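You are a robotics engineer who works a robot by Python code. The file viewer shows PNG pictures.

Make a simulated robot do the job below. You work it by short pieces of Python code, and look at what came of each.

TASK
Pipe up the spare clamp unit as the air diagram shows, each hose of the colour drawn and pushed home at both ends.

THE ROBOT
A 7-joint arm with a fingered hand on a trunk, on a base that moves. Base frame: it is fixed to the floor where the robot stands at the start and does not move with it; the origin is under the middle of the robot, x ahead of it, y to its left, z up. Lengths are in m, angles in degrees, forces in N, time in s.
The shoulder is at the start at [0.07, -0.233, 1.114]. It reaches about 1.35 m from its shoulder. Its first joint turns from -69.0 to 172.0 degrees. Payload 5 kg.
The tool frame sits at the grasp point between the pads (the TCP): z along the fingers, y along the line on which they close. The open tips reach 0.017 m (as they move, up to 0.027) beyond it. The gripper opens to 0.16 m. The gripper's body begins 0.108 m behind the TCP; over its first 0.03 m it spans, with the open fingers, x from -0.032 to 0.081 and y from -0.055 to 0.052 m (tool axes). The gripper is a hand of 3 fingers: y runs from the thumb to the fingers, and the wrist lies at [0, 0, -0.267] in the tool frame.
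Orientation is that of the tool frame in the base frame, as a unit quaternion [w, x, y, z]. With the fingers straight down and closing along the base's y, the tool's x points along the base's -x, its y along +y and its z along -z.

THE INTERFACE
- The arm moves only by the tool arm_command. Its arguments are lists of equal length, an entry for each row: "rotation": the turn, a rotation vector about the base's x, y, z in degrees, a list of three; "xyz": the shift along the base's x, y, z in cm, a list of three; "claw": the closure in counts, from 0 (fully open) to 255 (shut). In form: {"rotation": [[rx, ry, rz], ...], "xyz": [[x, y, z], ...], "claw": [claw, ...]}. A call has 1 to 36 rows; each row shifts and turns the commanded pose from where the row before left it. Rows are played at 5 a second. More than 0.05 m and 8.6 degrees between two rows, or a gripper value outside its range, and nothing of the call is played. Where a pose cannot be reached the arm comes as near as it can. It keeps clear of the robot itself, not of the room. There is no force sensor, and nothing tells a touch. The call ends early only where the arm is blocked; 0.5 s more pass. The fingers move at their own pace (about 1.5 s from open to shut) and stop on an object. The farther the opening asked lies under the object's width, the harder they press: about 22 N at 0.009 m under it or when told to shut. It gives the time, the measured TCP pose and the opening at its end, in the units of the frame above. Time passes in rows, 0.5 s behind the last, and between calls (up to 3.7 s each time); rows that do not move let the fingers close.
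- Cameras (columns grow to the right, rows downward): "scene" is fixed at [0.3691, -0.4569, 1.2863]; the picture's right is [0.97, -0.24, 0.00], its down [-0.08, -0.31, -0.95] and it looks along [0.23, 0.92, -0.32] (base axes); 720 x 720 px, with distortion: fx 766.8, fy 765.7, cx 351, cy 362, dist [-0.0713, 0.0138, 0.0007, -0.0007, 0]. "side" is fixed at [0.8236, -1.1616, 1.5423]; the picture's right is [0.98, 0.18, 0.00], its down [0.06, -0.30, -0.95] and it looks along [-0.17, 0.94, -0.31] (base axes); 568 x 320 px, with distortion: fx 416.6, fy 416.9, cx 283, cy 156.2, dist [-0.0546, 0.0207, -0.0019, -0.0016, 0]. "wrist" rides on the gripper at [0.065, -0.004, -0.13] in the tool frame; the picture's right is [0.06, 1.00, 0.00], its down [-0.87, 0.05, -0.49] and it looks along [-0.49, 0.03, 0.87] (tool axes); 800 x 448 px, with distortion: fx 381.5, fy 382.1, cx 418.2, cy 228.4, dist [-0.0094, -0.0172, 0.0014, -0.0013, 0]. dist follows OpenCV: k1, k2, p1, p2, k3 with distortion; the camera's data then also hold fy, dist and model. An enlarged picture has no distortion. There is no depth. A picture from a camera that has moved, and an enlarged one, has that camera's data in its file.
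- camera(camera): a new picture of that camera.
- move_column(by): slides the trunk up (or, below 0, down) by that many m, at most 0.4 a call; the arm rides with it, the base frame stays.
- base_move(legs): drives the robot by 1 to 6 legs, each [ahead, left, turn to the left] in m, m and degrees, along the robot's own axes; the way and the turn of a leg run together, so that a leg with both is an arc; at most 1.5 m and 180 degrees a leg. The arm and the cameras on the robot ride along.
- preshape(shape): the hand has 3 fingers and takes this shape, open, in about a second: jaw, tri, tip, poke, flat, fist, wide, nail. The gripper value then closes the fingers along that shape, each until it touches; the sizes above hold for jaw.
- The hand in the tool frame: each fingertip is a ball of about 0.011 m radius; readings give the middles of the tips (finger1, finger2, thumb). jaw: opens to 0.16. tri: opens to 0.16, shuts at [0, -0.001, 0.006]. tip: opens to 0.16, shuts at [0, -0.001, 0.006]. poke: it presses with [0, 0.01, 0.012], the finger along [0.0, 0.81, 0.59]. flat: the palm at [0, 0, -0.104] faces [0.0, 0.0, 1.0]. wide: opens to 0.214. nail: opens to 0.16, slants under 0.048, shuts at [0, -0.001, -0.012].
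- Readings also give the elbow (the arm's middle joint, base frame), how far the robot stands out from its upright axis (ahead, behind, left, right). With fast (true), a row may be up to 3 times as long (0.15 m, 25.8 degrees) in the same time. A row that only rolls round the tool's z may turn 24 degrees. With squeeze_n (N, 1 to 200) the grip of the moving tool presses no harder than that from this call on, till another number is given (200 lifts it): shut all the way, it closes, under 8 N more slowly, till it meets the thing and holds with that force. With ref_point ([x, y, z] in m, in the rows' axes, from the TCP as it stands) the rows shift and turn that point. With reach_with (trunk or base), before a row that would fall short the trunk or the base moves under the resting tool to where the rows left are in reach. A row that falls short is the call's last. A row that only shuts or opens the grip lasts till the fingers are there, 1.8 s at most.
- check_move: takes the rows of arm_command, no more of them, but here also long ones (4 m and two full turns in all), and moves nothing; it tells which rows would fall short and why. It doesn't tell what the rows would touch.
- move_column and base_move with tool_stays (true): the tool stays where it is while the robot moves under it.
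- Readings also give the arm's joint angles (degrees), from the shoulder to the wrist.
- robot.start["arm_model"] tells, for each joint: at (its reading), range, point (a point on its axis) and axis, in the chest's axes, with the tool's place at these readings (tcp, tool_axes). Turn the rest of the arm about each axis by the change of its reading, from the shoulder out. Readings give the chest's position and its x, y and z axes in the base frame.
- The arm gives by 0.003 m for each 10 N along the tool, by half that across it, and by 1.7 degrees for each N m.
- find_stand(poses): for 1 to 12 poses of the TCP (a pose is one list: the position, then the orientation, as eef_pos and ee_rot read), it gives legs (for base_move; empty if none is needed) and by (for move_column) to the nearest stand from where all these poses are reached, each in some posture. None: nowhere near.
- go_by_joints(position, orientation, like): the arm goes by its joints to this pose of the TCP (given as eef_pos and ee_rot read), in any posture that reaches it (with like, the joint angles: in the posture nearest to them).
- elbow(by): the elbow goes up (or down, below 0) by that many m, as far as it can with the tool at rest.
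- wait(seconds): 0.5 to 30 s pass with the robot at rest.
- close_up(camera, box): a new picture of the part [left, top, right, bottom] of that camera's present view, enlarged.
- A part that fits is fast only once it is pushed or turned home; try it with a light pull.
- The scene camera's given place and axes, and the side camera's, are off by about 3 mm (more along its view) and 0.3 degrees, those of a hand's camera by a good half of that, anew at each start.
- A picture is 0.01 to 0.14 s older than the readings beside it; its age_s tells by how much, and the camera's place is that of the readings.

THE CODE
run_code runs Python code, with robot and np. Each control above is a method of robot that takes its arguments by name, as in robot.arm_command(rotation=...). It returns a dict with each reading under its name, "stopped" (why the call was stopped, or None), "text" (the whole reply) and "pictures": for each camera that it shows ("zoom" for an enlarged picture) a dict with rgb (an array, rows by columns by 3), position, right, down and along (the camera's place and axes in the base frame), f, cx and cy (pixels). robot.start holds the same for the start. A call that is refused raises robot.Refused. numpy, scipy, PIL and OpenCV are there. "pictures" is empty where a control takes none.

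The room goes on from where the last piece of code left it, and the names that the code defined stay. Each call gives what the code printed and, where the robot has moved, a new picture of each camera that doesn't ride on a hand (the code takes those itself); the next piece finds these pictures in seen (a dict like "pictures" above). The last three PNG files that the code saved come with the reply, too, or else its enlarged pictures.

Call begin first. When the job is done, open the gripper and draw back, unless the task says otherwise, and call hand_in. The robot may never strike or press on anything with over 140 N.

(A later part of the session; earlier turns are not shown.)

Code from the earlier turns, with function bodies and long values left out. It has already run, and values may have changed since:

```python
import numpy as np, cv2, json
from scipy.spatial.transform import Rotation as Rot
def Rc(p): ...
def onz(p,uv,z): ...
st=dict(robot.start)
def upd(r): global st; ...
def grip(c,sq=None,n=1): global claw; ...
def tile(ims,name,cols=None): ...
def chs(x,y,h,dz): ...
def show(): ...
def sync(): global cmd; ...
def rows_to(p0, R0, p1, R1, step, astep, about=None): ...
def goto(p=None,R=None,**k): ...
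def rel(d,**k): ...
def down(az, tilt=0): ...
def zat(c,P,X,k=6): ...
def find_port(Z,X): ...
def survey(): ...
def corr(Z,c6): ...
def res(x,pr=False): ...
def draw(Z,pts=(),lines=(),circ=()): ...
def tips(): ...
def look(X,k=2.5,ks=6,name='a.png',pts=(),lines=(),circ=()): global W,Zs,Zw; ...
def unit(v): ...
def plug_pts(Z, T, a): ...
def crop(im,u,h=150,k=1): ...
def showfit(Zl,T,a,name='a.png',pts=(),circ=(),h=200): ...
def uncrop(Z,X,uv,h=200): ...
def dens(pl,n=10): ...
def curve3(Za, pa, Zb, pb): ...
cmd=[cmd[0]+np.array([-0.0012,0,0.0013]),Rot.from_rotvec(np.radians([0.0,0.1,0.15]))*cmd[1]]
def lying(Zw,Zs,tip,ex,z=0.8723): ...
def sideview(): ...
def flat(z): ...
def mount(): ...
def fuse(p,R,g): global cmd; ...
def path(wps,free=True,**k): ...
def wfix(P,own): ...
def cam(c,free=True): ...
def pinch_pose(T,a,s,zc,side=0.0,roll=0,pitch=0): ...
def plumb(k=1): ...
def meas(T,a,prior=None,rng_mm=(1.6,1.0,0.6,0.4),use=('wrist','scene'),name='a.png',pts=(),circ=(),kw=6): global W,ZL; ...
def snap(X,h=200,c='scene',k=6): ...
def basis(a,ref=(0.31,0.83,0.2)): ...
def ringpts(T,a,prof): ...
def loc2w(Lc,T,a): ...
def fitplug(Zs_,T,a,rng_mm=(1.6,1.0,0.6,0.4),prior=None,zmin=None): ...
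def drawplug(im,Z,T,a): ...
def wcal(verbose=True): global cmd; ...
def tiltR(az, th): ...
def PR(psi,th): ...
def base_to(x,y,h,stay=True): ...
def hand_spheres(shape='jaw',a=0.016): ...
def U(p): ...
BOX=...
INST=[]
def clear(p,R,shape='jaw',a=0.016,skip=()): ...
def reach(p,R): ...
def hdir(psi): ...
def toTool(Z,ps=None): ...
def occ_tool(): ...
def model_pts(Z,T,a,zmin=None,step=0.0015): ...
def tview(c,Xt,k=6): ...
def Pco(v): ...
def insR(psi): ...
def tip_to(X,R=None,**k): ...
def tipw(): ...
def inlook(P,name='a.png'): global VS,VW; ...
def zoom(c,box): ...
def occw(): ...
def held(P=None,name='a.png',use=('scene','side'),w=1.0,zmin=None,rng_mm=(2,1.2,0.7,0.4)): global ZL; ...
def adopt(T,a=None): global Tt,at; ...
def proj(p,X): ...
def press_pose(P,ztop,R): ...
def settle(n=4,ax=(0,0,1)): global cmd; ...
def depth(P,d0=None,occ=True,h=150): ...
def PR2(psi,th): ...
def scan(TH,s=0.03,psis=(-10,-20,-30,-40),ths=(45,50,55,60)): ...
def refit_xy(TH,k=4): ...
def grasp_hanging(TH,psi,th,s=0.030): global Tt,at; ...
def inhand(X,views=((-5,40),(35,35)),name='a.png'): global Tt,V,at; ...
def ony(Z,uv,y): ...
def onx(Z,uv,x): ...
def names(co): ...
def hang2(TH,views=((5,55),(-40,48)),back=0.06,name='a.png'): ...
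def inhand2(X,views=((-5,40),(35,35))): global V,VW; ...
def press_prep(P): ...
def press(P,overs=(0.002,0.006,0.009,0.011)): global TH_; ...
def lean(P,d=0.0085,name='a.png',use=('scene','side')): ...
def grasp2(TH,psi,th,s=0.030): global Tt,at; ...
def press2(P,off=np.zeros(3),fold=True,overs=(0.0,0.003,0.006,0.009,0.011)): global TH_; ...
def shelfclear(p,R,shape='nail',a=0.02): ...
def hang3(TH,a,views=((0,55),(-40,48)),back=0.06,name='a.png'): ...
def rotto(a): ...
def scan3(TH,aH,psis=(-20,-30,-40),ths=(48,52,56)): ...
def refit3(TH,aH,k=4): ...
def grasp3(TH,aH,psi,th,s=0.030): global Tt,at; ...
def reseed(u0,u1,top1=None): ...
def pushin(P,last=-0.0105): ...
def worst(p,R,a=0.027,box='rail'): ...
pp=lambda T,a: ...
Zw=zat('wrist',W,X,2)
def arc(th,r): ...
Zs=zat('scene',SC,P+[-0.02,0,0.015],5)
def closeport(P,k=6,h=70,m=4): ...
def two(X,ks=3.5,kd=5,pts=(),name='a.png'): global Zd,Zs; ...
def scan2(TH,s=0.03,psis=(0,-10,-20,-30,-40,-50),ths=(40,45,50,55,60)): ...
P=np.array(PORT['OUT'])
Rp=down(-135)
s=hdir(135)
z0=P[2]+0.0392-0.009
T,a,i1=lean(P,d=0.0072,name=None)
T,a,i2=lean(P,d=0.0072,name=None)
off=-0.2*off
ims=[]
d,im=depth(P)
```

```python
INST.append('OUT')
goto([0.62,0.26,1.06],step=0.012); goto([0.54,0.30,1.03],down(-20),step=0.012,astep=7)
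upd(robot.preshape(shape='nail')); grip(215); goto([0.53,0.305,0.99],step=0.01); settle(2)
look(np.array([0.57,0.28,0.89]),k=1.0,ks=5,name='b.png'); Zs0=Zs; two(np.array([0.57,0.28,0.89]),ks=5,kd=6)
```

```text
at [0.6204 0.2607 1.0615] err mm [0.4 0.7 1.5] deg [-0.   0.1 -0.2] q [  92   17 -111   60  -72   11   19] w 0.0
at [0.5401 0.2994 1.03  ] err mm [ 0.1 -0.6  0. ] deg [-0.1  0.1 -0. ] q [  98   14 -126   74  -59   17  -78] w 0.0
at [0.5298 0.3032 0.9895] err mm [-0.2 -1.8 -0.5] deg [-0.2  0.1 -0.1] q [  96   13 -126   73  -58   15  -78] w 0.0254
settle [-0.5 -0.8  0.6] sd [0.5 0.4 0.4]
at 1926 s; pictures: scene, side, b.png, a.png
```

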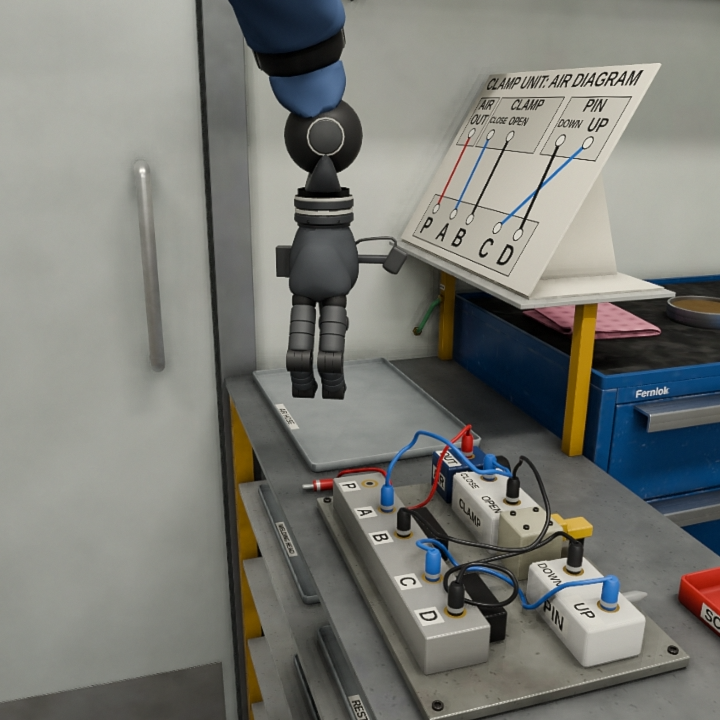

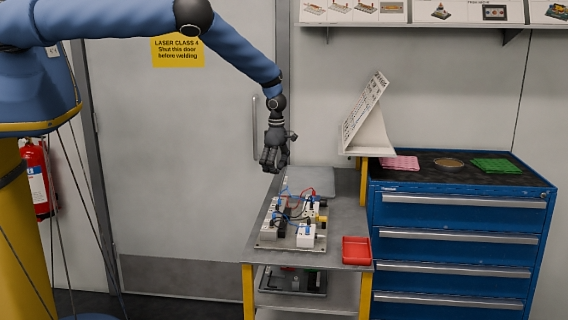

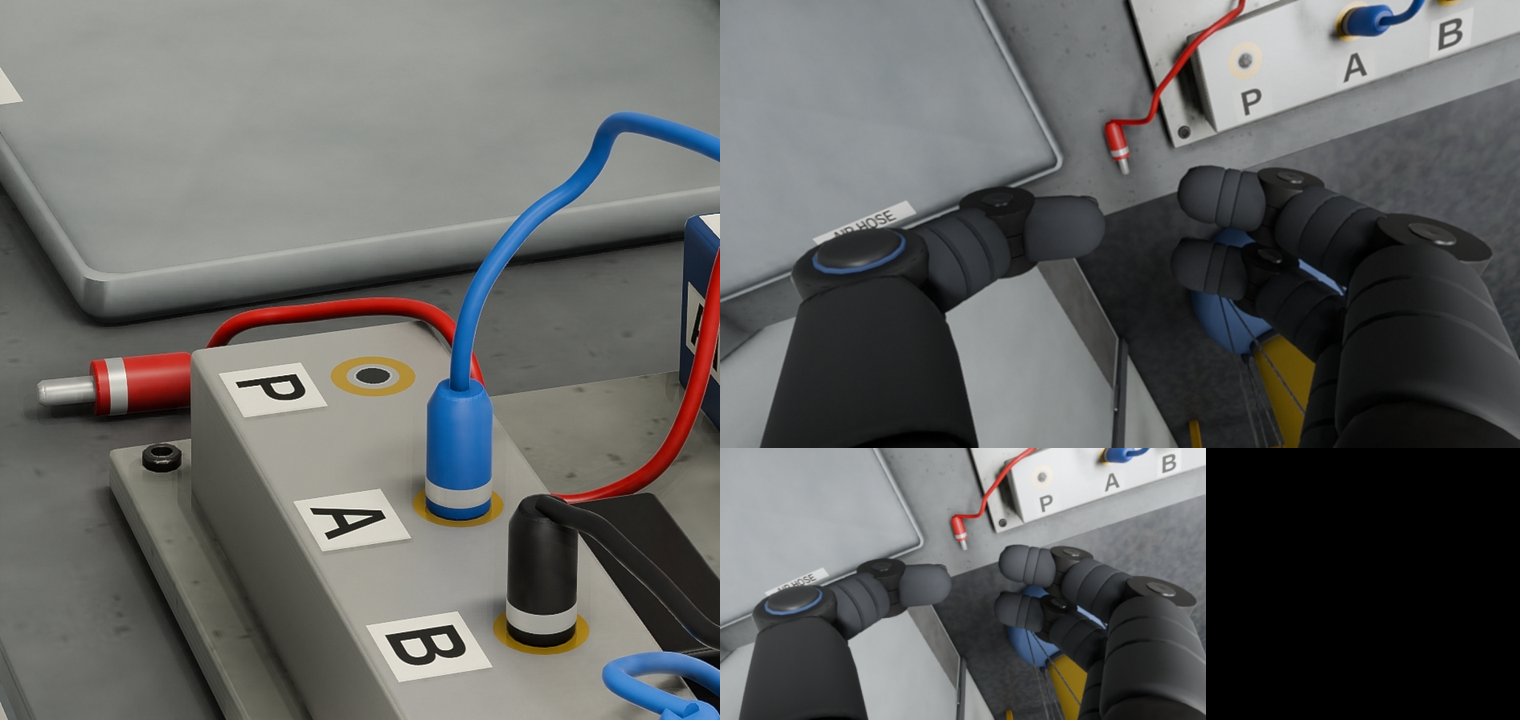

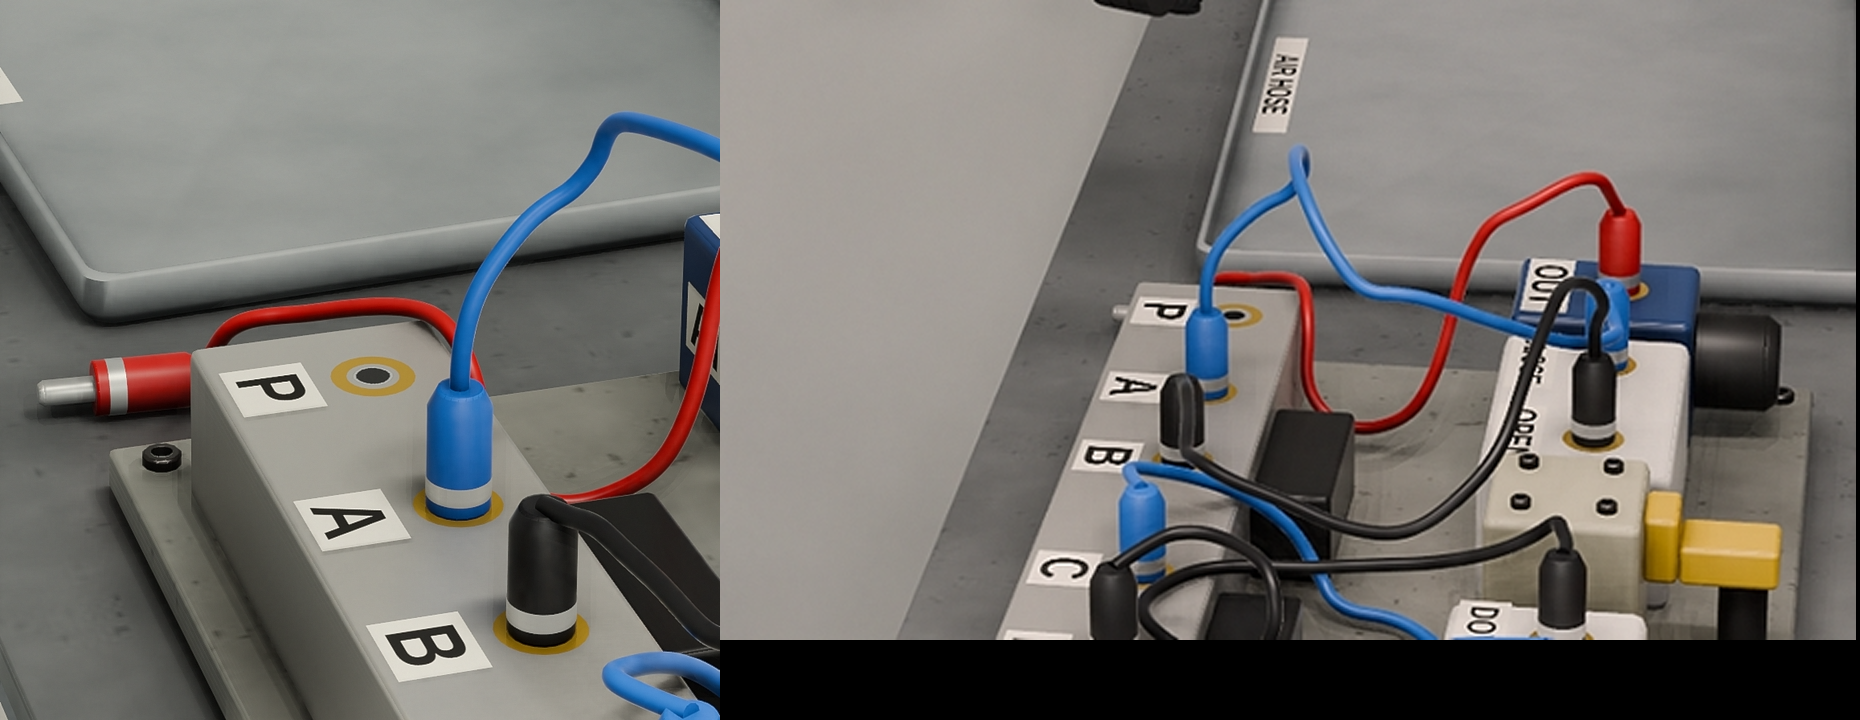

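```python
goto([0.56,0.295,0.975],step=0.01); settle(2)
look(np.array([0.565,0.28,0.895]),k=2,ks=6)
```

```text
at [0.559  0.2953 0.9755] err mm [-1.   0.3  0.5] deg [-0.1  0.  -0.1] q [  94   13 -127   68  -58   16  -82] w 0.0254
settle [ 1.5 -0.7  0.6] sd [0.3 0.8 0.6]
at 1928 s; pictures: scene, side, a.png
```

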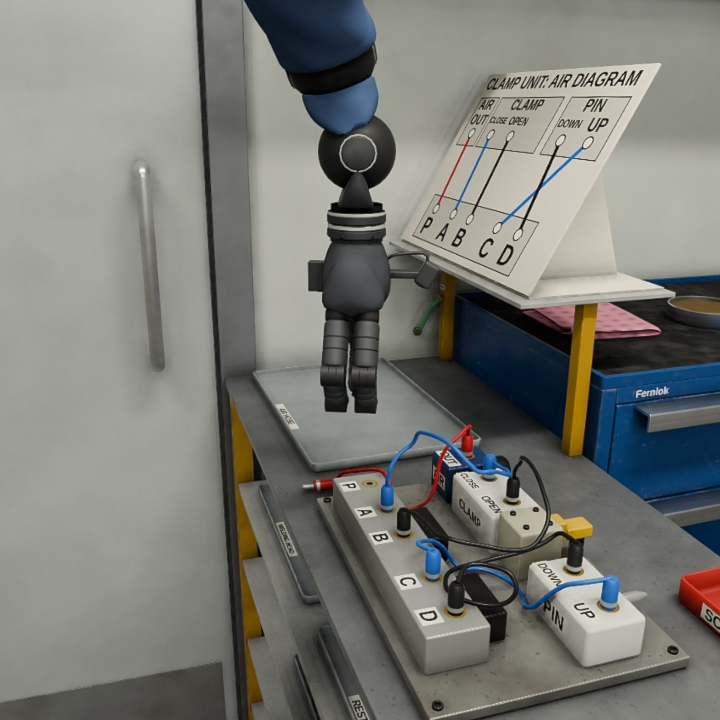

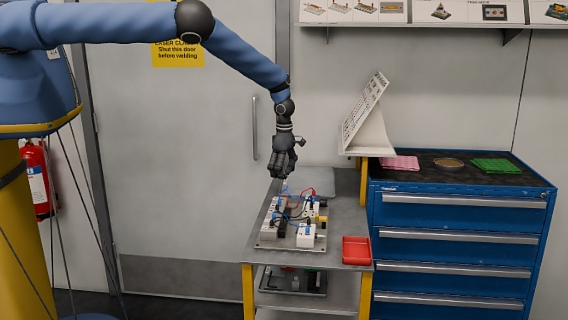

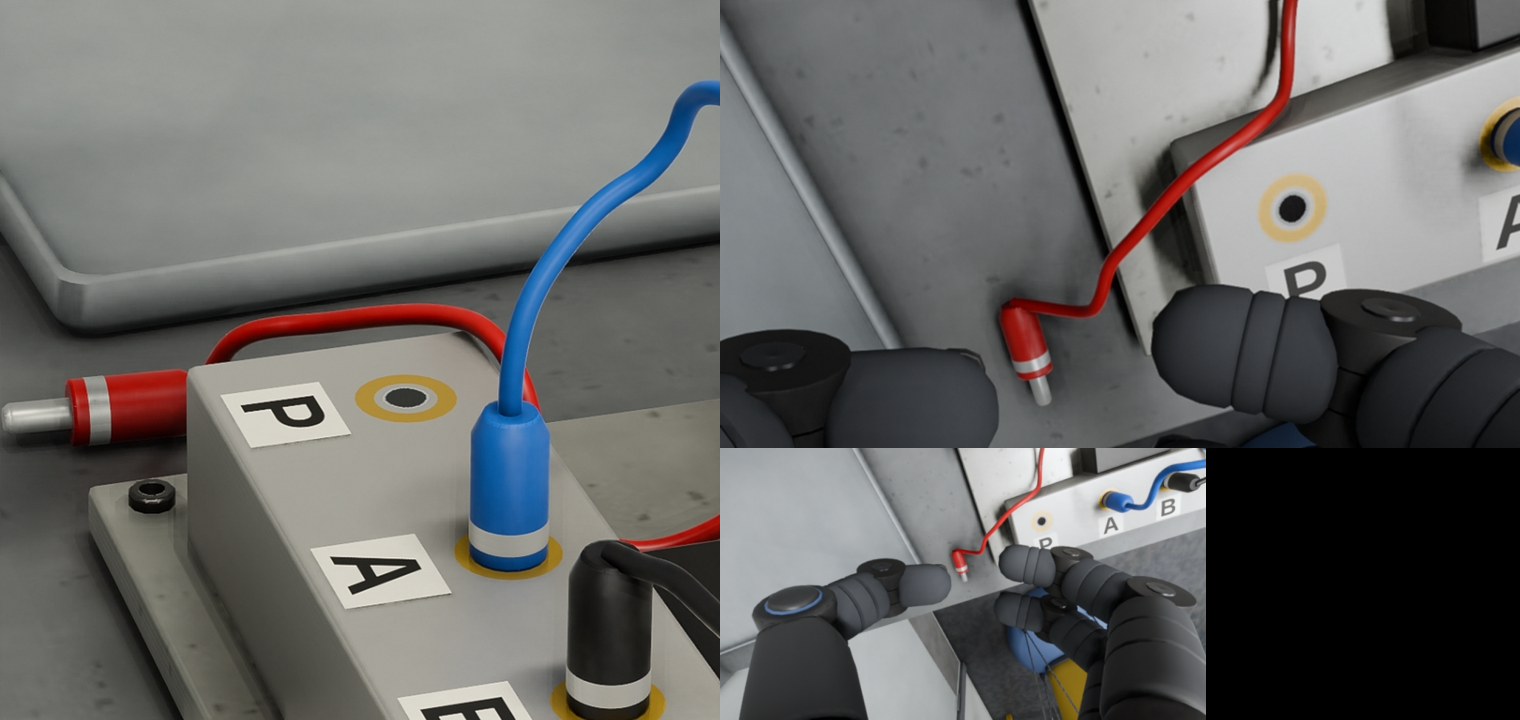

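```python
pw=[(1050,308),(1088,310),(1103,290),(1110,264),(1135,237),(1165,206),(1195,173),(1225,150),(1255,128),(1277,108)]
pw=[(u-720,v) for u,v in pw]
ps=[(213,362),(228,340),(250,329),(290,323),(340,318),(400,314),(445,315),(480,325),(500,345),(515,375)]
C3=curve3(Zw,pw,Zs,ps); print(np.round(C3[::2],4))
print(onz(Zw,(1015-720,304),0.869),onz(Zw,(1044-720,402),0.867))
```

```text
[[0.543  0.307  0.8829 0.1328]
 [0.5415 0.3016 0.8873 0.6549]
 [0.5418 0.2965 0.8911 0.032 ]
 [0.5461 0.2915 0.8971 0.0848]
 [0.5504 0.2881 0.8992 0.1002]
 [0.5552 0.2857 0.9004 0.0254]
 [0.559  0.2829 0.9018 0.0902]
 [0.5622 0.2789 0.9039 0.1173]
 [0.5646 0.2748 0.9058 0.0222]
 [0.5673 0.2711 0.9076 0.0983]
 [0.5698 0.2677 0.909  0.0361]
 [0.5725 0.2644 0.9104 0.0857]
 [0.575  0.2612 0.9115 0.0224]
 [0.5773 0.2578 0.9123 0.1018]
 [0.5789 0.2544 0.9129 0.0444]
 [0.5803 0.2509 0.913  0.0033]
 [0.5814 0.2472 0.9122 0.0638]
 [0.5823 0.2434 0.9105 0.0612]
 [0.583  0.2398 0.909  0.3903]
 [0.5835 0.2371 0.9101 1.7153]]
[0.5429 0.3196 0.869 ] [0.5039 0.322  0.867 ]
at 1928 s; pictures: none, as the robot has not moved
```

```python
BOX['tray']=([U(np.array([0.53,0.365,0.86]))[0],U(np.array([0.53,0.365,0.86]))[1],0.86],[0.22,0.6,0.878])
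res=[]
for H in (np.array([0.556,0.285,0.9008]),np.array([0.5605,0.281,0.903])):
  for az in (-25,-35,-45,-205,-215,-225):
    for roll in (-35,-25,-15,0,15,25,35):
        R_=down(az)*Rot.from_rotvec([np.radians(roll),0,0]); p=H-R_.apply([0,0,-0.008])
        c=clear(p,R_,'nail',a=0.019); c2=clear(p,R_,'nail',a=0.008); m=min(list(c.values())[0],list(c2.values())[0])
        res.append((m,H.tolist(),az,roll,list(c)[0]))
for r in sorted(res,key=lambda t:-t[0])[:14]: print(r)
```

```text
(np.float64(4.2), [0.556, 0.285, 0.9008], -215, 35, 'manifold')
(np.float64(4.1), [0.556, 0.285, 0.9008], -225, 35, 'plate')
(np.float64(3.3), [0.5605, 0.281, 0.903], -225, 35, 'plate')
(np.float64(3.0), [0.556, 0.285, 0.9008], -205, 35, 'manifold')
(np.float64(2.5), [0.5605, 0.281, 0.903], -215, 35, 'manifold')
(np.float64(1.8), [0.556, 0.285, 0.9008], -225, 25, 'manifold')
(np.float64(1.5), [0.5605, 0.281, 0.903], -205, 35, 'manifold')
(np.float64(0.3), [0.5605, 0.281, 0.903], -225, 25, 'manifold')
(np.float64(-0.2), [0.556, 0.285, 0.9008], -215, 25, 'manifold')
(np.float64(-1.0), [0.5605, 0.281, 0.903], -215, 25, 'manifold')
(np.float64(-1.7), [0.556, 0.285, 0.9008], -205, 25, 'manifold')
(np.float64(-1.8), [0.5605, 0.281, 0.903], -205, 25, 'manifold')
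(np.float64(-2.8), [0.556, 0.285, 0.9008], -25, -35, 'manifold')
(np.float64(-3.6), [0.556, 0.285, 0.9008], -35, -35, 'manifold')
at 1928 s; pictures: none, as the robot has not moved
```

```python
print('tray corner',onz(Zs,(62,280),0.877),onz(Zs,(400,232),0.877),onz(Zs,(700,190),0.877), 'bottom', onz(Zs,(75,328),0.863))
print('plate corner',onz(Zs,(92,487),0.872),'screw',onz(Zs,(152,490),0.876))
res=[]
Hc=np.array([0.529,0.3204,0.8683])
for az in (-174,-184,-194,-4):
    for roll in (-10,-5,0,5,10,15):
      for pitch in (-10,0,10):
        R_=down(az)*Rot.from_rotvec([np.radians(roll),0,0])*Rot.from_rotvec([0,np.radians(pitch),0]); p=Hc-R_.apply([0,0,0.010])
        c=clear(p,R_,'jaw',a=0.022); res.append((list(c.values())[0],az,roll,pitch,c))
for r in sorted(res,key=lambda t:-t[0])[:8]: print(r)
for az in (-184,-4):
    R_=down(az); p=Hc-R_.apply([0,0,0.010]); c,r=hand_spheres('jaw',0.022); X=U(p+R_.apply(c))
    for n in ('plate','manifold','tray','top'):
        lo,hi=BOX[n]; print(az,n,round((np.linalg.norm(np.maximum(np.maximum(np.array(lo)-X,X-np.array(hi)),0),axis=1)-r).min()*1000,1))
```

```text
tray corner [0.5239 0.3601 0.877 ] [0.5955 0.3653 0.877 ] [0.6617 0.3698 0.877 ] bottom [0.5275 0.366  0.863 ]
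plate corner [0.5147 0.2843 0.872 ] screw [0.5238 0.2734 0.876 ]
(np.float64(-1.9), -194, 0, 0, {'tray': np.float64(-1.9), 'plate': np.float64(-1.6), 'top': np.float64(-0.7)})
(np.float64(-2.2), -4, -5, 10, {'plate': np.float64(-2.2), 'top': np.float64(-1.8), 'tray': np.float64(-0.8)})
(np.float64(-2.3), -4, -5, 0, {'plate': np.float64(-2.3), 'top': np.float64(-1.7), 'tray': np.float64(-0.6)})
(np.float64(-3.0), -184, 0, 0, {'manifold': np.float64(-3.0), 'plate': np.float64(-2.0), 'tray': np.float64(-1.2)})
(np.float64(-3.2), -174, 0, 0, {'manifold': np.float64(-3.2), 'tray': np.float64(-3.1), 'plate': np.float64(-2.1)})
(np.float64(-3.4), -184, 0, -10, {'top': np.float64(-3.4), 'plate': np.float64(-2.1), 'rail': np.float64(-1.4)})
(np.float64(-3.4), -194, 0, -10, {'top': np.float64(-3.4), 'tray': np.float64(-1.7), 'plate': np.float64(-1.4)})
(np.float64(-3.7), -194, 0, 10, {'manifold': np.float64(-3.7), 'top': np.float64(-3.4), 'plate': np.float64(-2.1)})
-184 plate -2.0
-184 manifold -3.0
-184 tray -1.2
-184 top -0.7
-4 plate -4.7
-4 manifold -4.9
-4 tray 2.3
-4 top -0.7
at 1928 s; pictures: none, as the robot has not moved
```

```python
res=[]
H=np.array([0.5545,0.286,0.9003]); tang=unit(np.array([0.5655,0.274,0.9063])-np.array([0.545,0.2925,0.896]))
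for az in (-205,-215,-225):
    for roll in (25,30,35,40):
      for pitch in (-20,-10,0,10,20):
        R_=down(az)*Rot.from_rotvec([0,np.radians(pitch),0])*Rot.from_rotvec([np.radians(roll),0,0]); p=H-R_.apply([0,0,-0.009])
        ms=[list(clear(p,R_,'nail',a=a_).items())[0] for a_ in (0.019,0.008)]
        m=min(ms,key=lambda t:t[1]); mis=np.degrees(np.arccos(abs(R_.apply([1,0,0])@tang)))
        res.append((m[1],az,roll,pitch,m[0],round(mis)))
res=[r for r in sorted(res,key=lambda t:-t[0]) if r[-1]<16][:8]
for r in res:
    R_=down(r[1])*Rot.from_rotvec([0,np.radians(r[3]),0])*Rot.from_rotvec([np.radians(r[2]),0,0]); p=H-R_.apply([0,0,-0.009]); print(r,reach(p,R_),R_.apply([0,0,1]).round(2))
```

```text
(np.float64(5.7), -225, 30, -20, 'top', 3) False [-0.14 -0.56 -0.81]
(np.float64(5.5), -225, 30, -10, 'manifold', 11) False [-0.25 -0.46 -0.85]
(np.float64(4.2), -225, 25, -20, 'manifold', 3) False [-0.08 -0.52 -0.85]
(np.float64(4.1), -215, 30, -20, 'manifold', 7) False [-0.04 -0.58 -0.81]
(np.float64(3.8), -225, 35, -10, 'top', 11) False [-0.3  -0.51 -0.81]
(np.float64(3.1), -215, 30, -10, 'manifold', 12) False [-0.16 -0.5  -0.85]
(np.float64(2.8), -225, 25, -10, 'manifold', 11) False [-0.19 -0.41 -0.89]
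(np.float64(2.1), -225, 35, -20, 'top', 3) False [-0.21 -0.6  -0.77]
at 1928 s; pictures: scene, side
```

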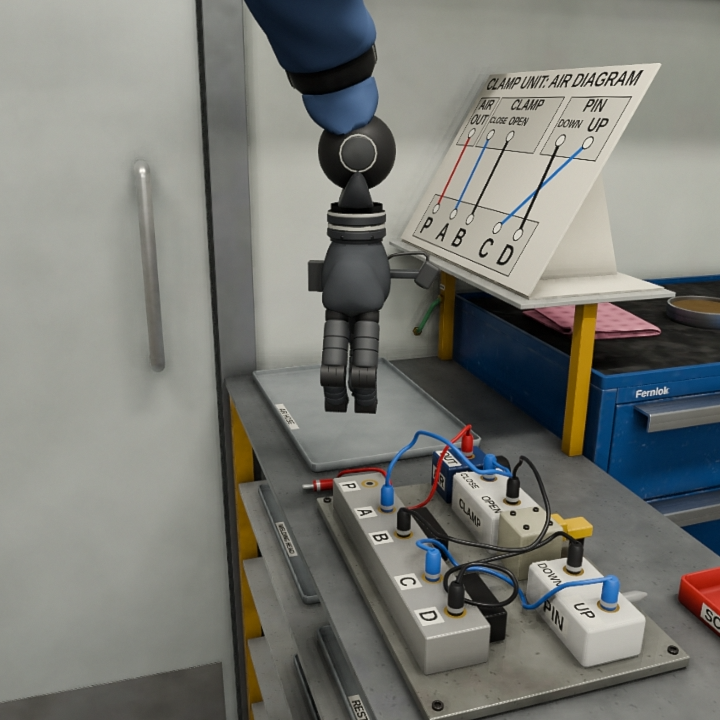

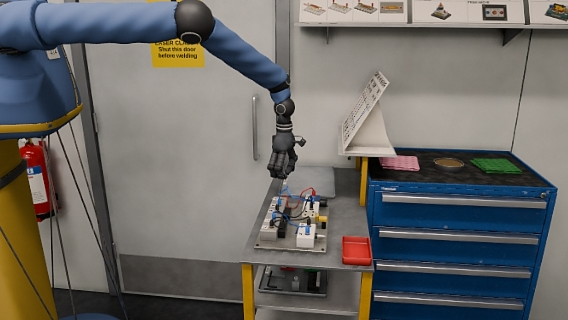

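```python
goto([0.53,0.32,1.0],step=0.01); upd(robot.preshape(shape='jaw')); grip(224)
goto([0.53,0.32,1.0],down(-100),astep=7); R=down(-188); goto([0.528,0.3205,0.97],R,astep=7)
Hc=np.array([0.527,0.3205,0.8683]); G=Hc+[0,0,0.0125]
print(clear(G,R,'jaw',a=0.0195),st['fingertips'])
goto(G+[0,0,0.035],step=0.01); settle(3)
look(Hc,k=2.5,ks=6,pts=[Hc])
```

```text
at [0.5301 0.3202 0.9998] err mm [ 0.1  0.2 -0.2] deg [-0.1 -0.1 -0. ] q [  96   12 -125   72  -60   15  -78] w 0.0254
at [0.5287 0.3203 0.9982] err mm [-1.3  0.3 -1.8] deg [-0.1 -0.2  0.2] q [  88   15 -108   69  -72    4   -6] w 0.0196
at [0.5277 0.322  0.9693] err mm [-0.3  1.5 -0.7] deg [-0.1  0.2 -0.1] q [  86   15 -108   67  -71    4   81] w 0.0196
{'manifold': np.float64(1.2), 'plate': np.float64(1.6), 'top': np.float64(1.8)} [[0.0152, 0.0198, 0.0065], [-0.0146, 0.0202, 0.0064], [-0.0004, -0.0216, 0.0048]]
at [0.5277 0.3205 0.9157] err mm [ 0.7  0.  -0.1] deg [-0.1  0.2  0. ] q [  83   14 -110   64  -67    3   80] w 0.0196
settle [ 0.3 -0.4 -0.9] sd [0.6 0.7 0.8]
at 1943 s; pictures: scene, side, a.png
```

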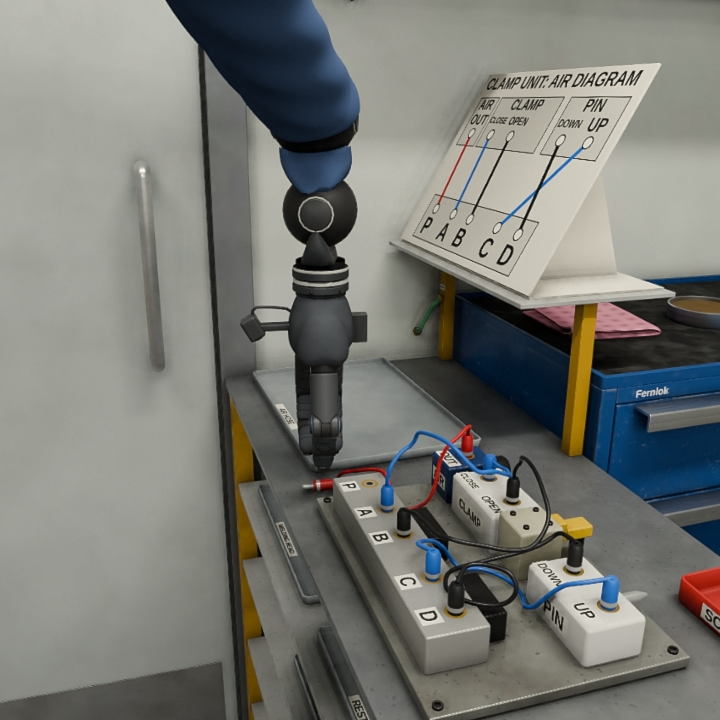

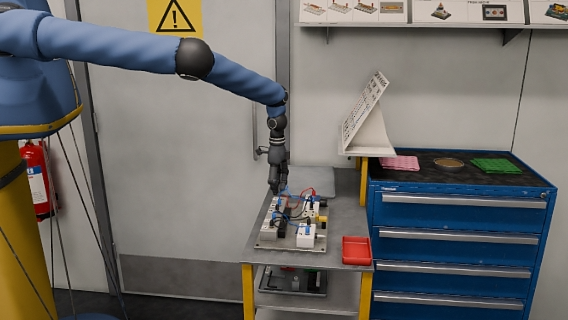

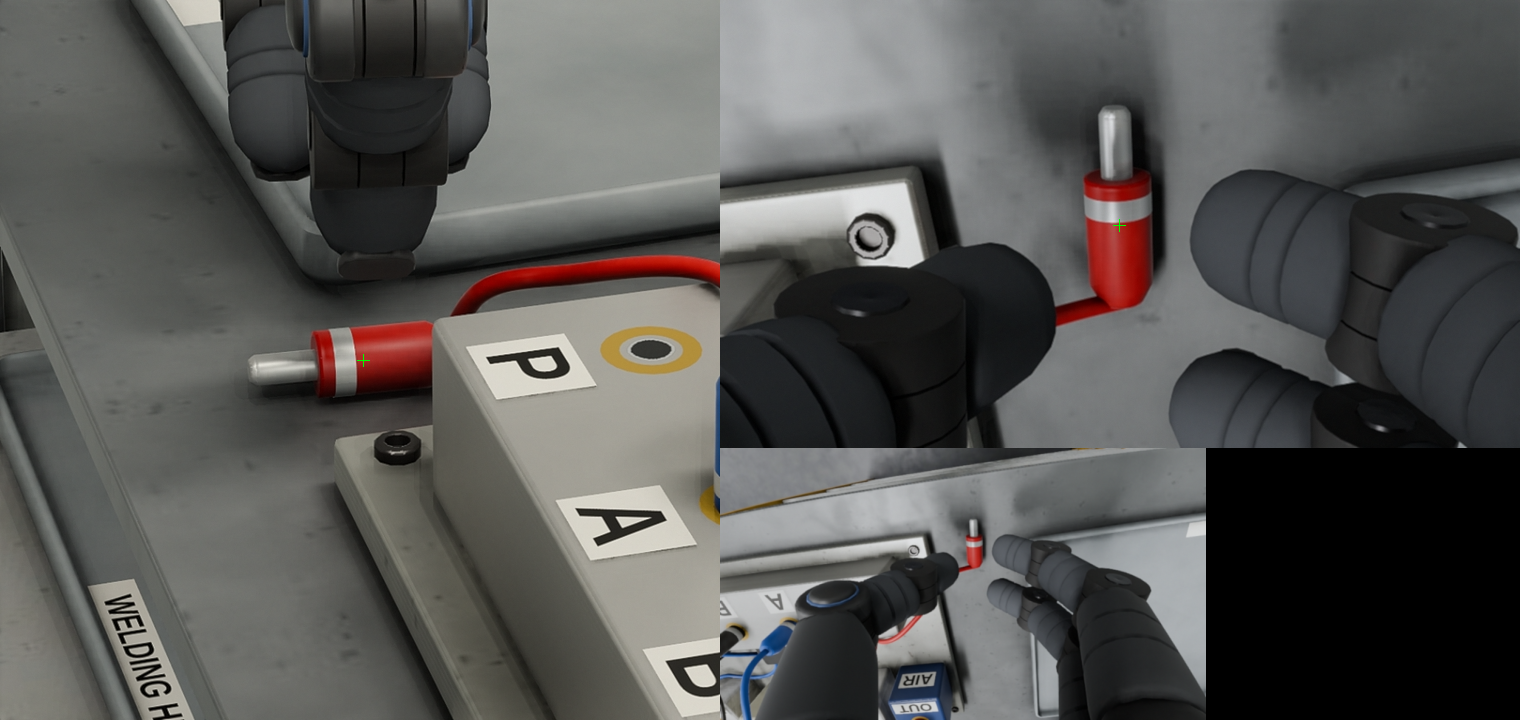

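```python
G=G+np.array([0.0015,0,0])
goto(G+[0,0,0.008],step=0.005,free=False); goto(G,step=0.002,free=False)
grip(238,sq=5); goto(G+[0,0,-0.0015],step=0.002,free=False)
grip(255,sq=6,n=3); print(st['fingertips'])
look(Hc,k=2.5,ks=6)
```

```text
at [0.5288 0.3197 0.8895] err mm [ 0.3 -0.8  0.7] deg [-0.  0. -0.] q [  81   13 -111   62  -66    3   79] w 0.0196
at [0.5284 0.3189 0.8822] err mm [-0.1 -1.6  1.4] deg [-0.  0. -0.] q [  81   12 -111   61  -66    3   78] w 0.0196
at [0.5302 0.32   0.8787] err mm [ 1.7 -0.5 -0.6] deg [-0.  0. -0.] q [  81   12 -111   61  -66    3   78] w 0.0108
[[0.0154, 0.0113, 0.0066], [-0.0146, 0.0127, 0.0071], [0.0001, -0.0125, 0.0049]]
at 1949 s; pictures: scene, side, a.png
```

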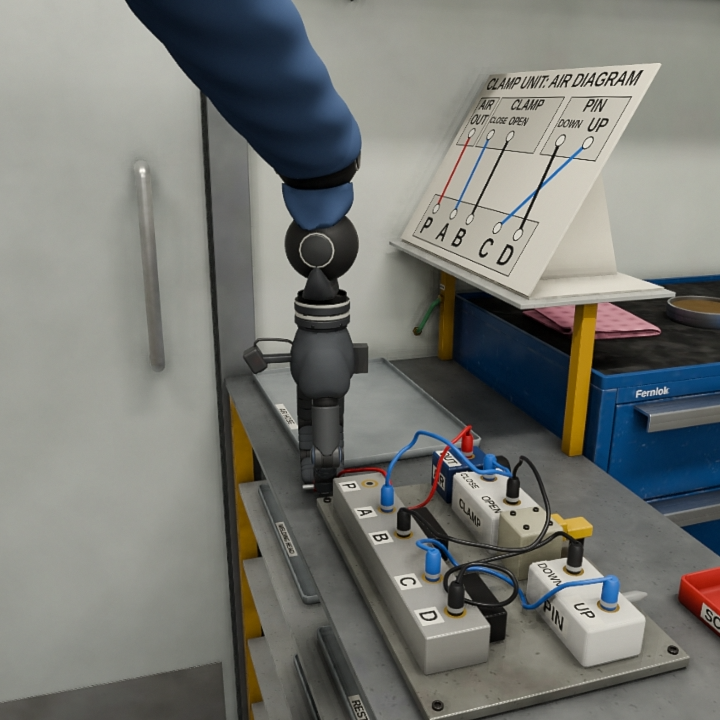

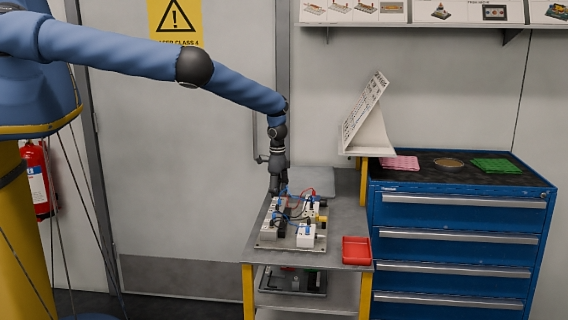

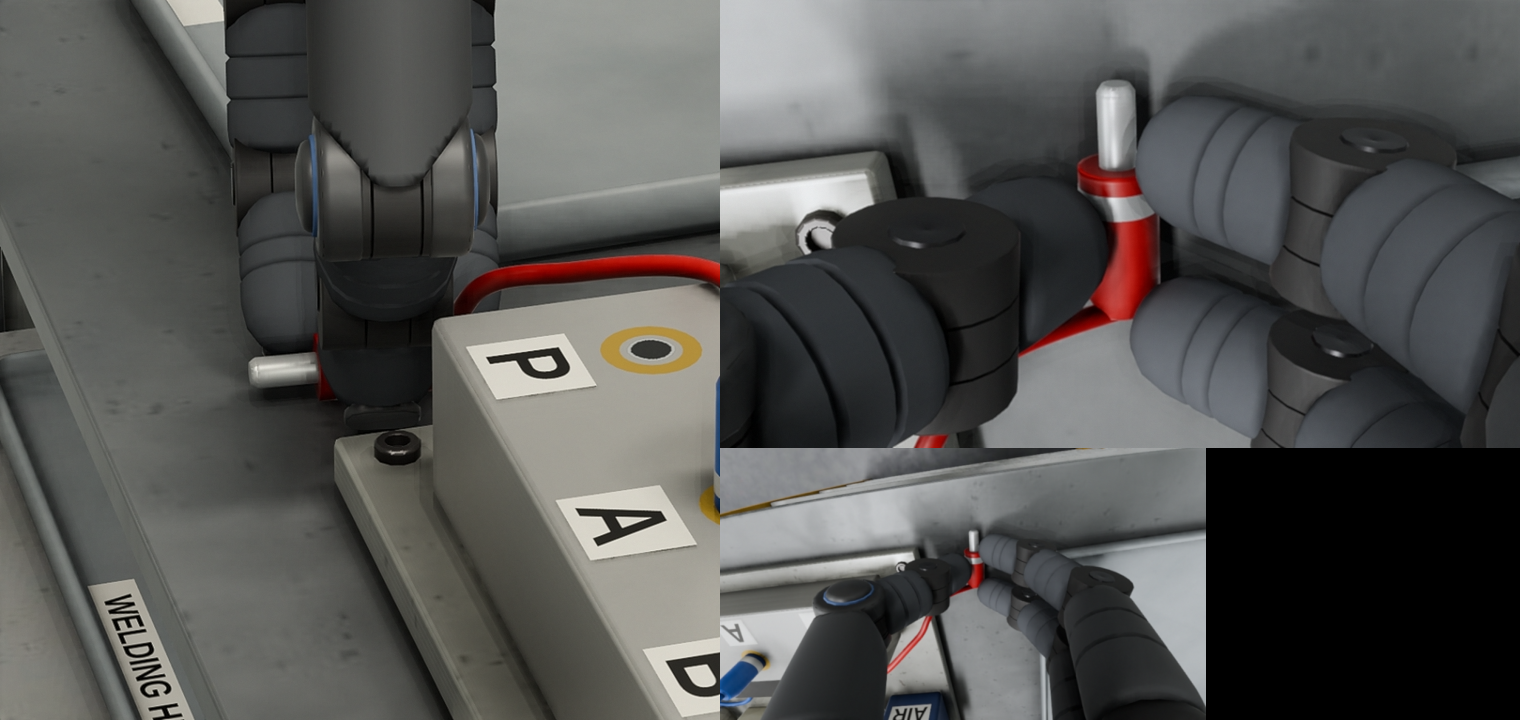

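```python
path([(G+[-0.008,0,0.001],None),(G+[-0.02,0,0.02],None)],step=0.004); print(st['fingertips'])
look(cmd[0]+[0,0,-0.01],k=2,ks=5)
```

```text
at [0.5097 0.3193 0.902 ] err mm [ 1.2 -1.2  1.2] deg [-0.  -0.1 -0. ] q [  82   14 -110   66  -67    1   81] w 0.0
[[0.0149, 0.0072, 0.0046], [-0.0151, 0.0076, 0.0051], [-0.0005, -0.0073, 0.0029]]
at 1951 s; pictures: scene, side, a.png
```

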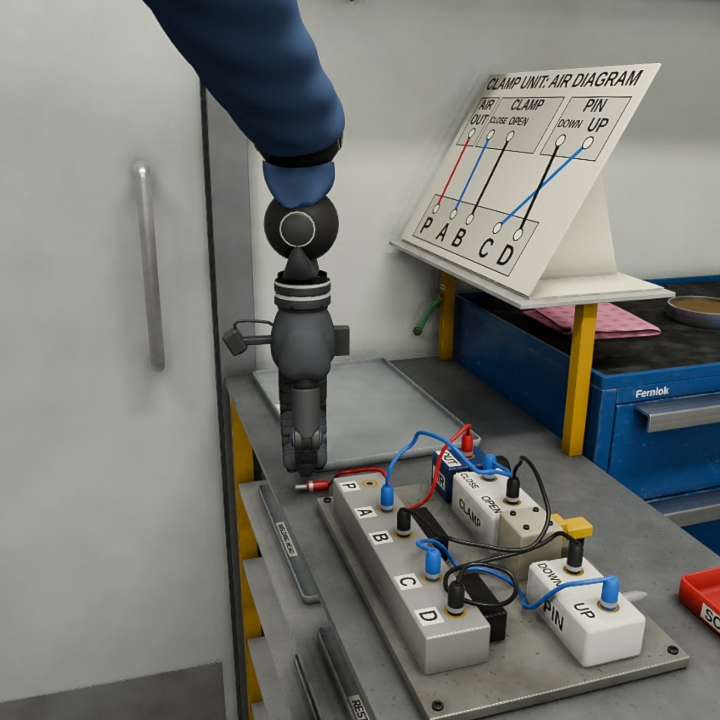

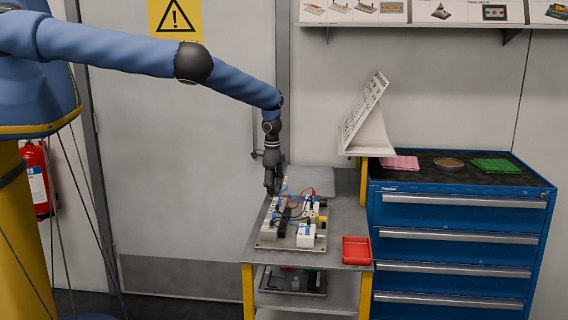

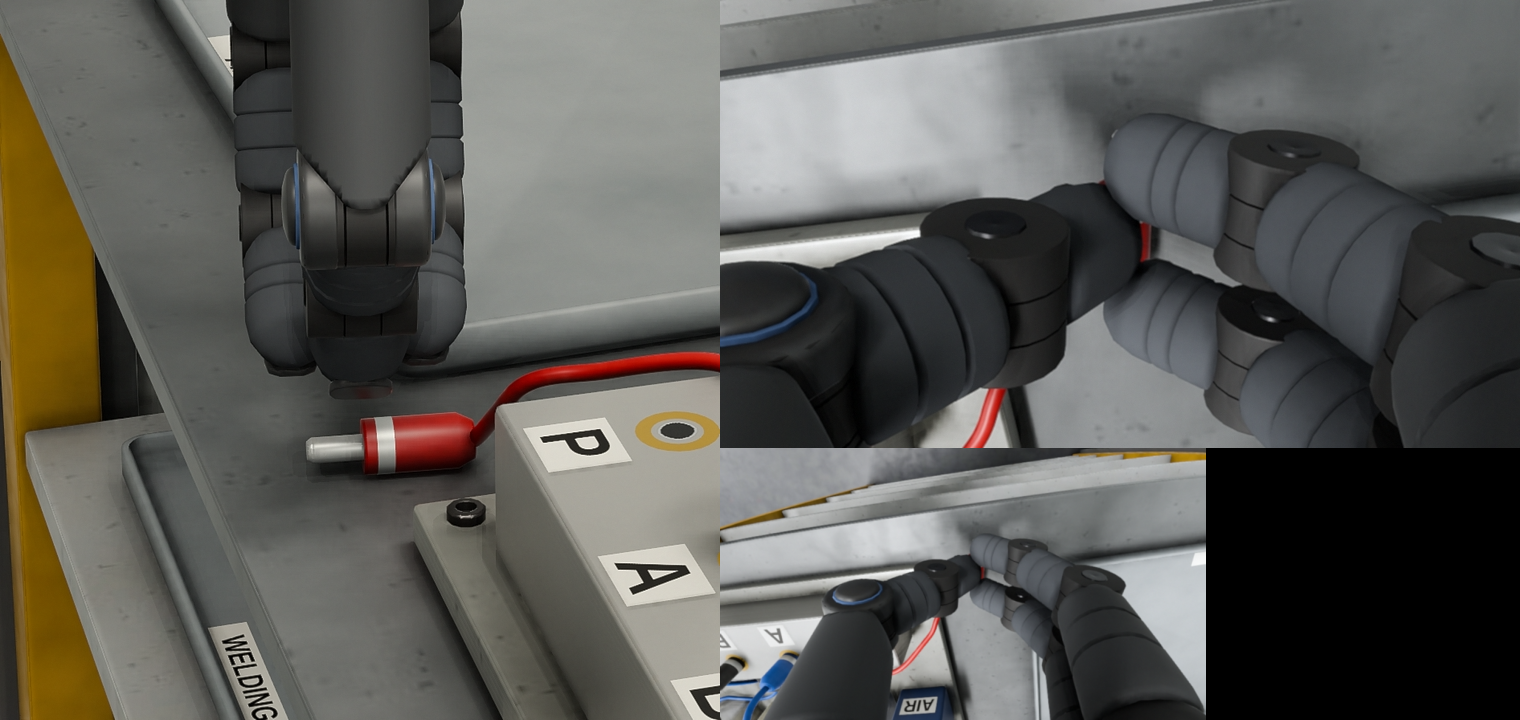

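```python
rear=onz(Zs,(475,437),0.8683); tip=onz(Zs,(306,450),0.867); print(rear,tip)
grip(224); G=np.array([rear[0]-0.0135,0.3205,0.8793])
goto(G+[0,0,0.02],step=0.005); goto(G+[0,0,0.006],step=0.004,free=False); goto(G,step=0.002,free=False)
grip(255,sq=3,n=3); print(st['fingertips'])
goto([0.4915,0.3205,0.8793],step=0.003,free=False); print(st['fingertips'])
grip(238); grip(224); rel([0,0,0.05],step=0.006)
upd(robot.preshape(shape='nail')); grip(220); settle(3)
look(np.array([0.492,0.32,0.868]),k=2.5,ks=6)
```

```text
[0.5357 0.3195 0.8683] [0.4968 0.325  0.867 ]
at [0.5234 0.3213 0.898 ] err mm [ 1.2  0.8 -1.3] deg [-0.   0.1  0. ] q [  82   13 -110   63  -67    2   79] w 0.0192
at [0.5226 0.3213 0.8856] err mm [0.4 0.8 0.3] deg [-0.   0.1  0. ] q [  81   13 -111   62  -66    3   79] w 0.0192
at [0.5207 0.321  0.8794] err mm [-1.5  0.5  0.1] deg [-0.   0.1  0. ] q [  81   13 -111   62  -66    2   79] w 0.0192
[[0.016, 0.0142, 0.0069], [-0.0153, 0.0147, 0.0056], [-0.0004, -0.0131, 0.0054]]
at [0.4901 0.3209 0.8797] err mm [-1.4  0.4  0.4] deg [-0.  -0.1  0. ] q [  81   14 -110   68  -66    0   82] w 0.0036
[[0.0148, 0.0127, 0.0063], [-0.0153, 0.0147, 0.0056], [-0.0004, -0.0131, 0.0054]]
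at [0.4915 0.3204 0.9293] err mm [ 0.  -0.1  0. ] deg [-0.  -0.1  0. ] q [  84   16 -109   71  -69    0   84] w 0.017
settle [-0.1 -1.1  0.4] sd [0.7 0.9 0.4]
at 1968 s; pictures: scene, side, a.png
```

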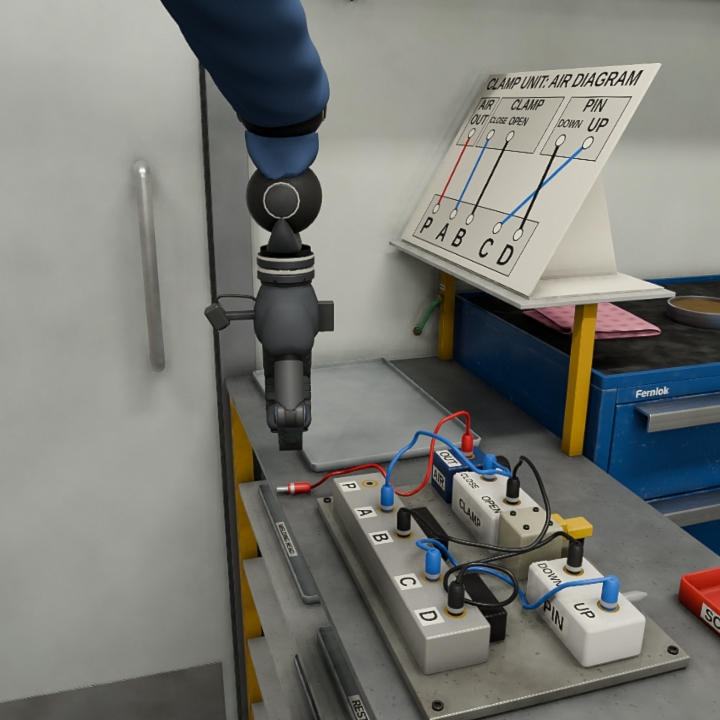

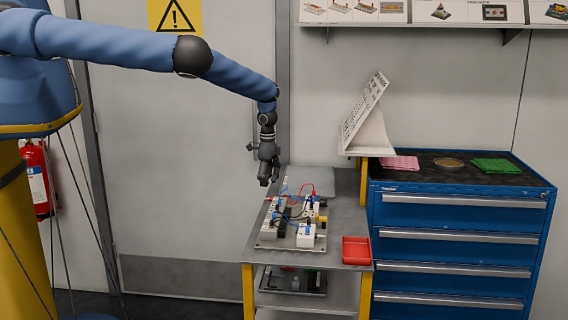

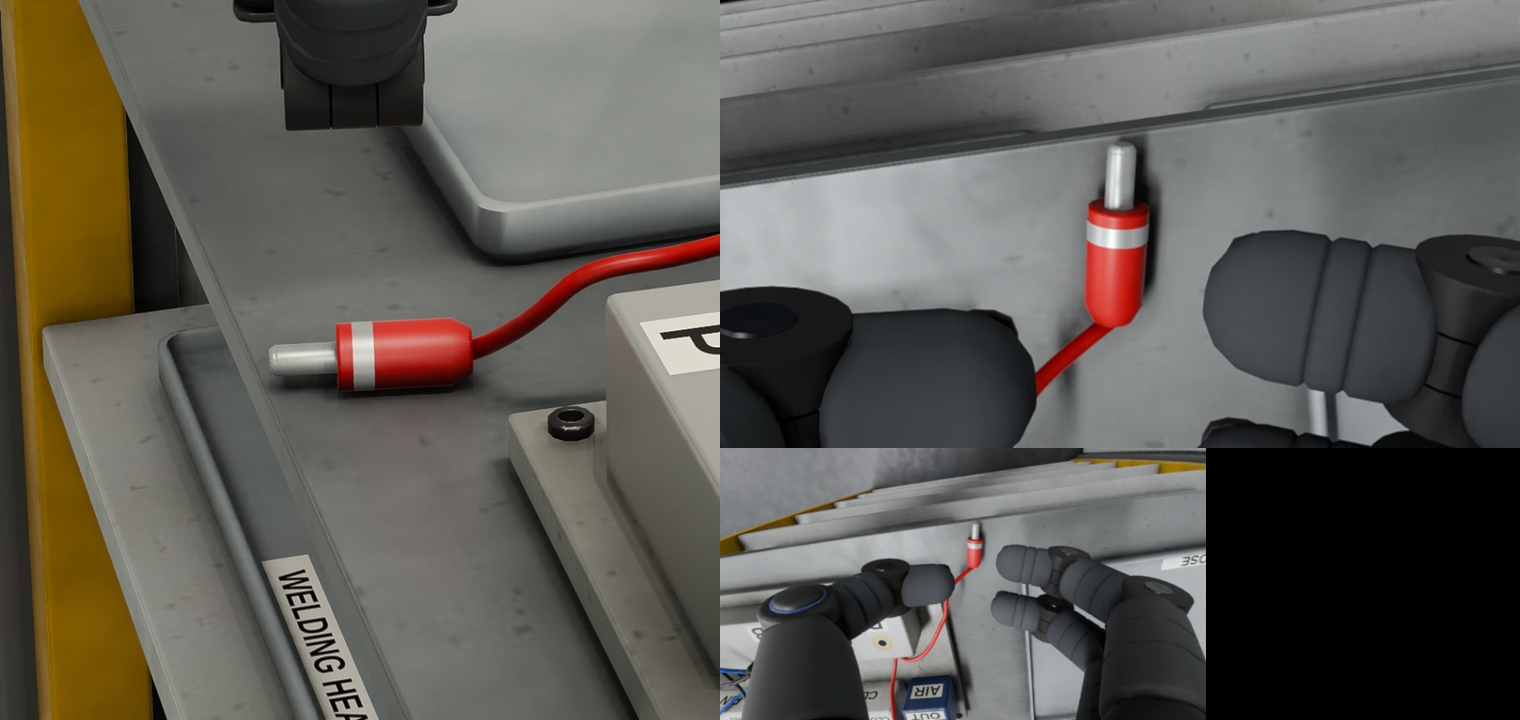

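```python
col=onz(Zw,(1118-720,211),0.8683); rear=onz(Zw,(1111-720,320),0.8683); print(col,rear, onz(Zs,(340,356),0.8683),onz(Zs,(472,347),0.8683))
R=down(-179); G=np.array([0.4940,0.3212,0.8590])
print(clear(G,R,'nail',a=0.021,skip=()), {n:round((np.linalg.norm(np.maximum(np.maximum(np.array(BOX[n][0])-U(G+R.apply(hand_spheres('nail',0.021)[0])),U(G+R.apply(hand_spheres('nail',0.021)[0]))-np.array(BOX[n][1])),0),axis=1)-hand_spheres('nail',0.021)[1]).min()*1000,1) for n in ('plate','tray','manifold')})
goto(G+[0,0,0.025],R,step=0.008); settle(2); goto(G+[0,0,0.008],step=0.004,free=False)
look(np.array([0.497,0.32,0.868]),k=2,ks=6)
```

```text
[0.4887 0.3199 0.8683] [0.5135 0.3165 0.8683] [0.4886 0.3212 0.8683] [0.5139 0.3188 0.8683]
{'top': np.float64(-3.0), 'rail': np.float64(-1.0), 'plate': np.float64(7.5)} {'plate': np.float64(7.5), 'tray': np.float64(7.6), 'manifold': np.float64(14.7)}
at [0.4951 0.3225 0.8838] err mm [ 1.1  1.3 -0.2] deg [ 0.1 -0.5  0.1] q [  81   14 -111   68  -65    0   74] w 0.0214
settle [-0.4  0.3  0.4] sd [0.8 0.9 0.4]
at [0.4941 0.322  0.8675] err mm [0.1 0.8 0.5] deg [-0.1  0.2 -0. ] q [  80   13 -112   66  -64    0   74] w 0.0214
at 1972 s; pictures: scene, side, a.png
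```

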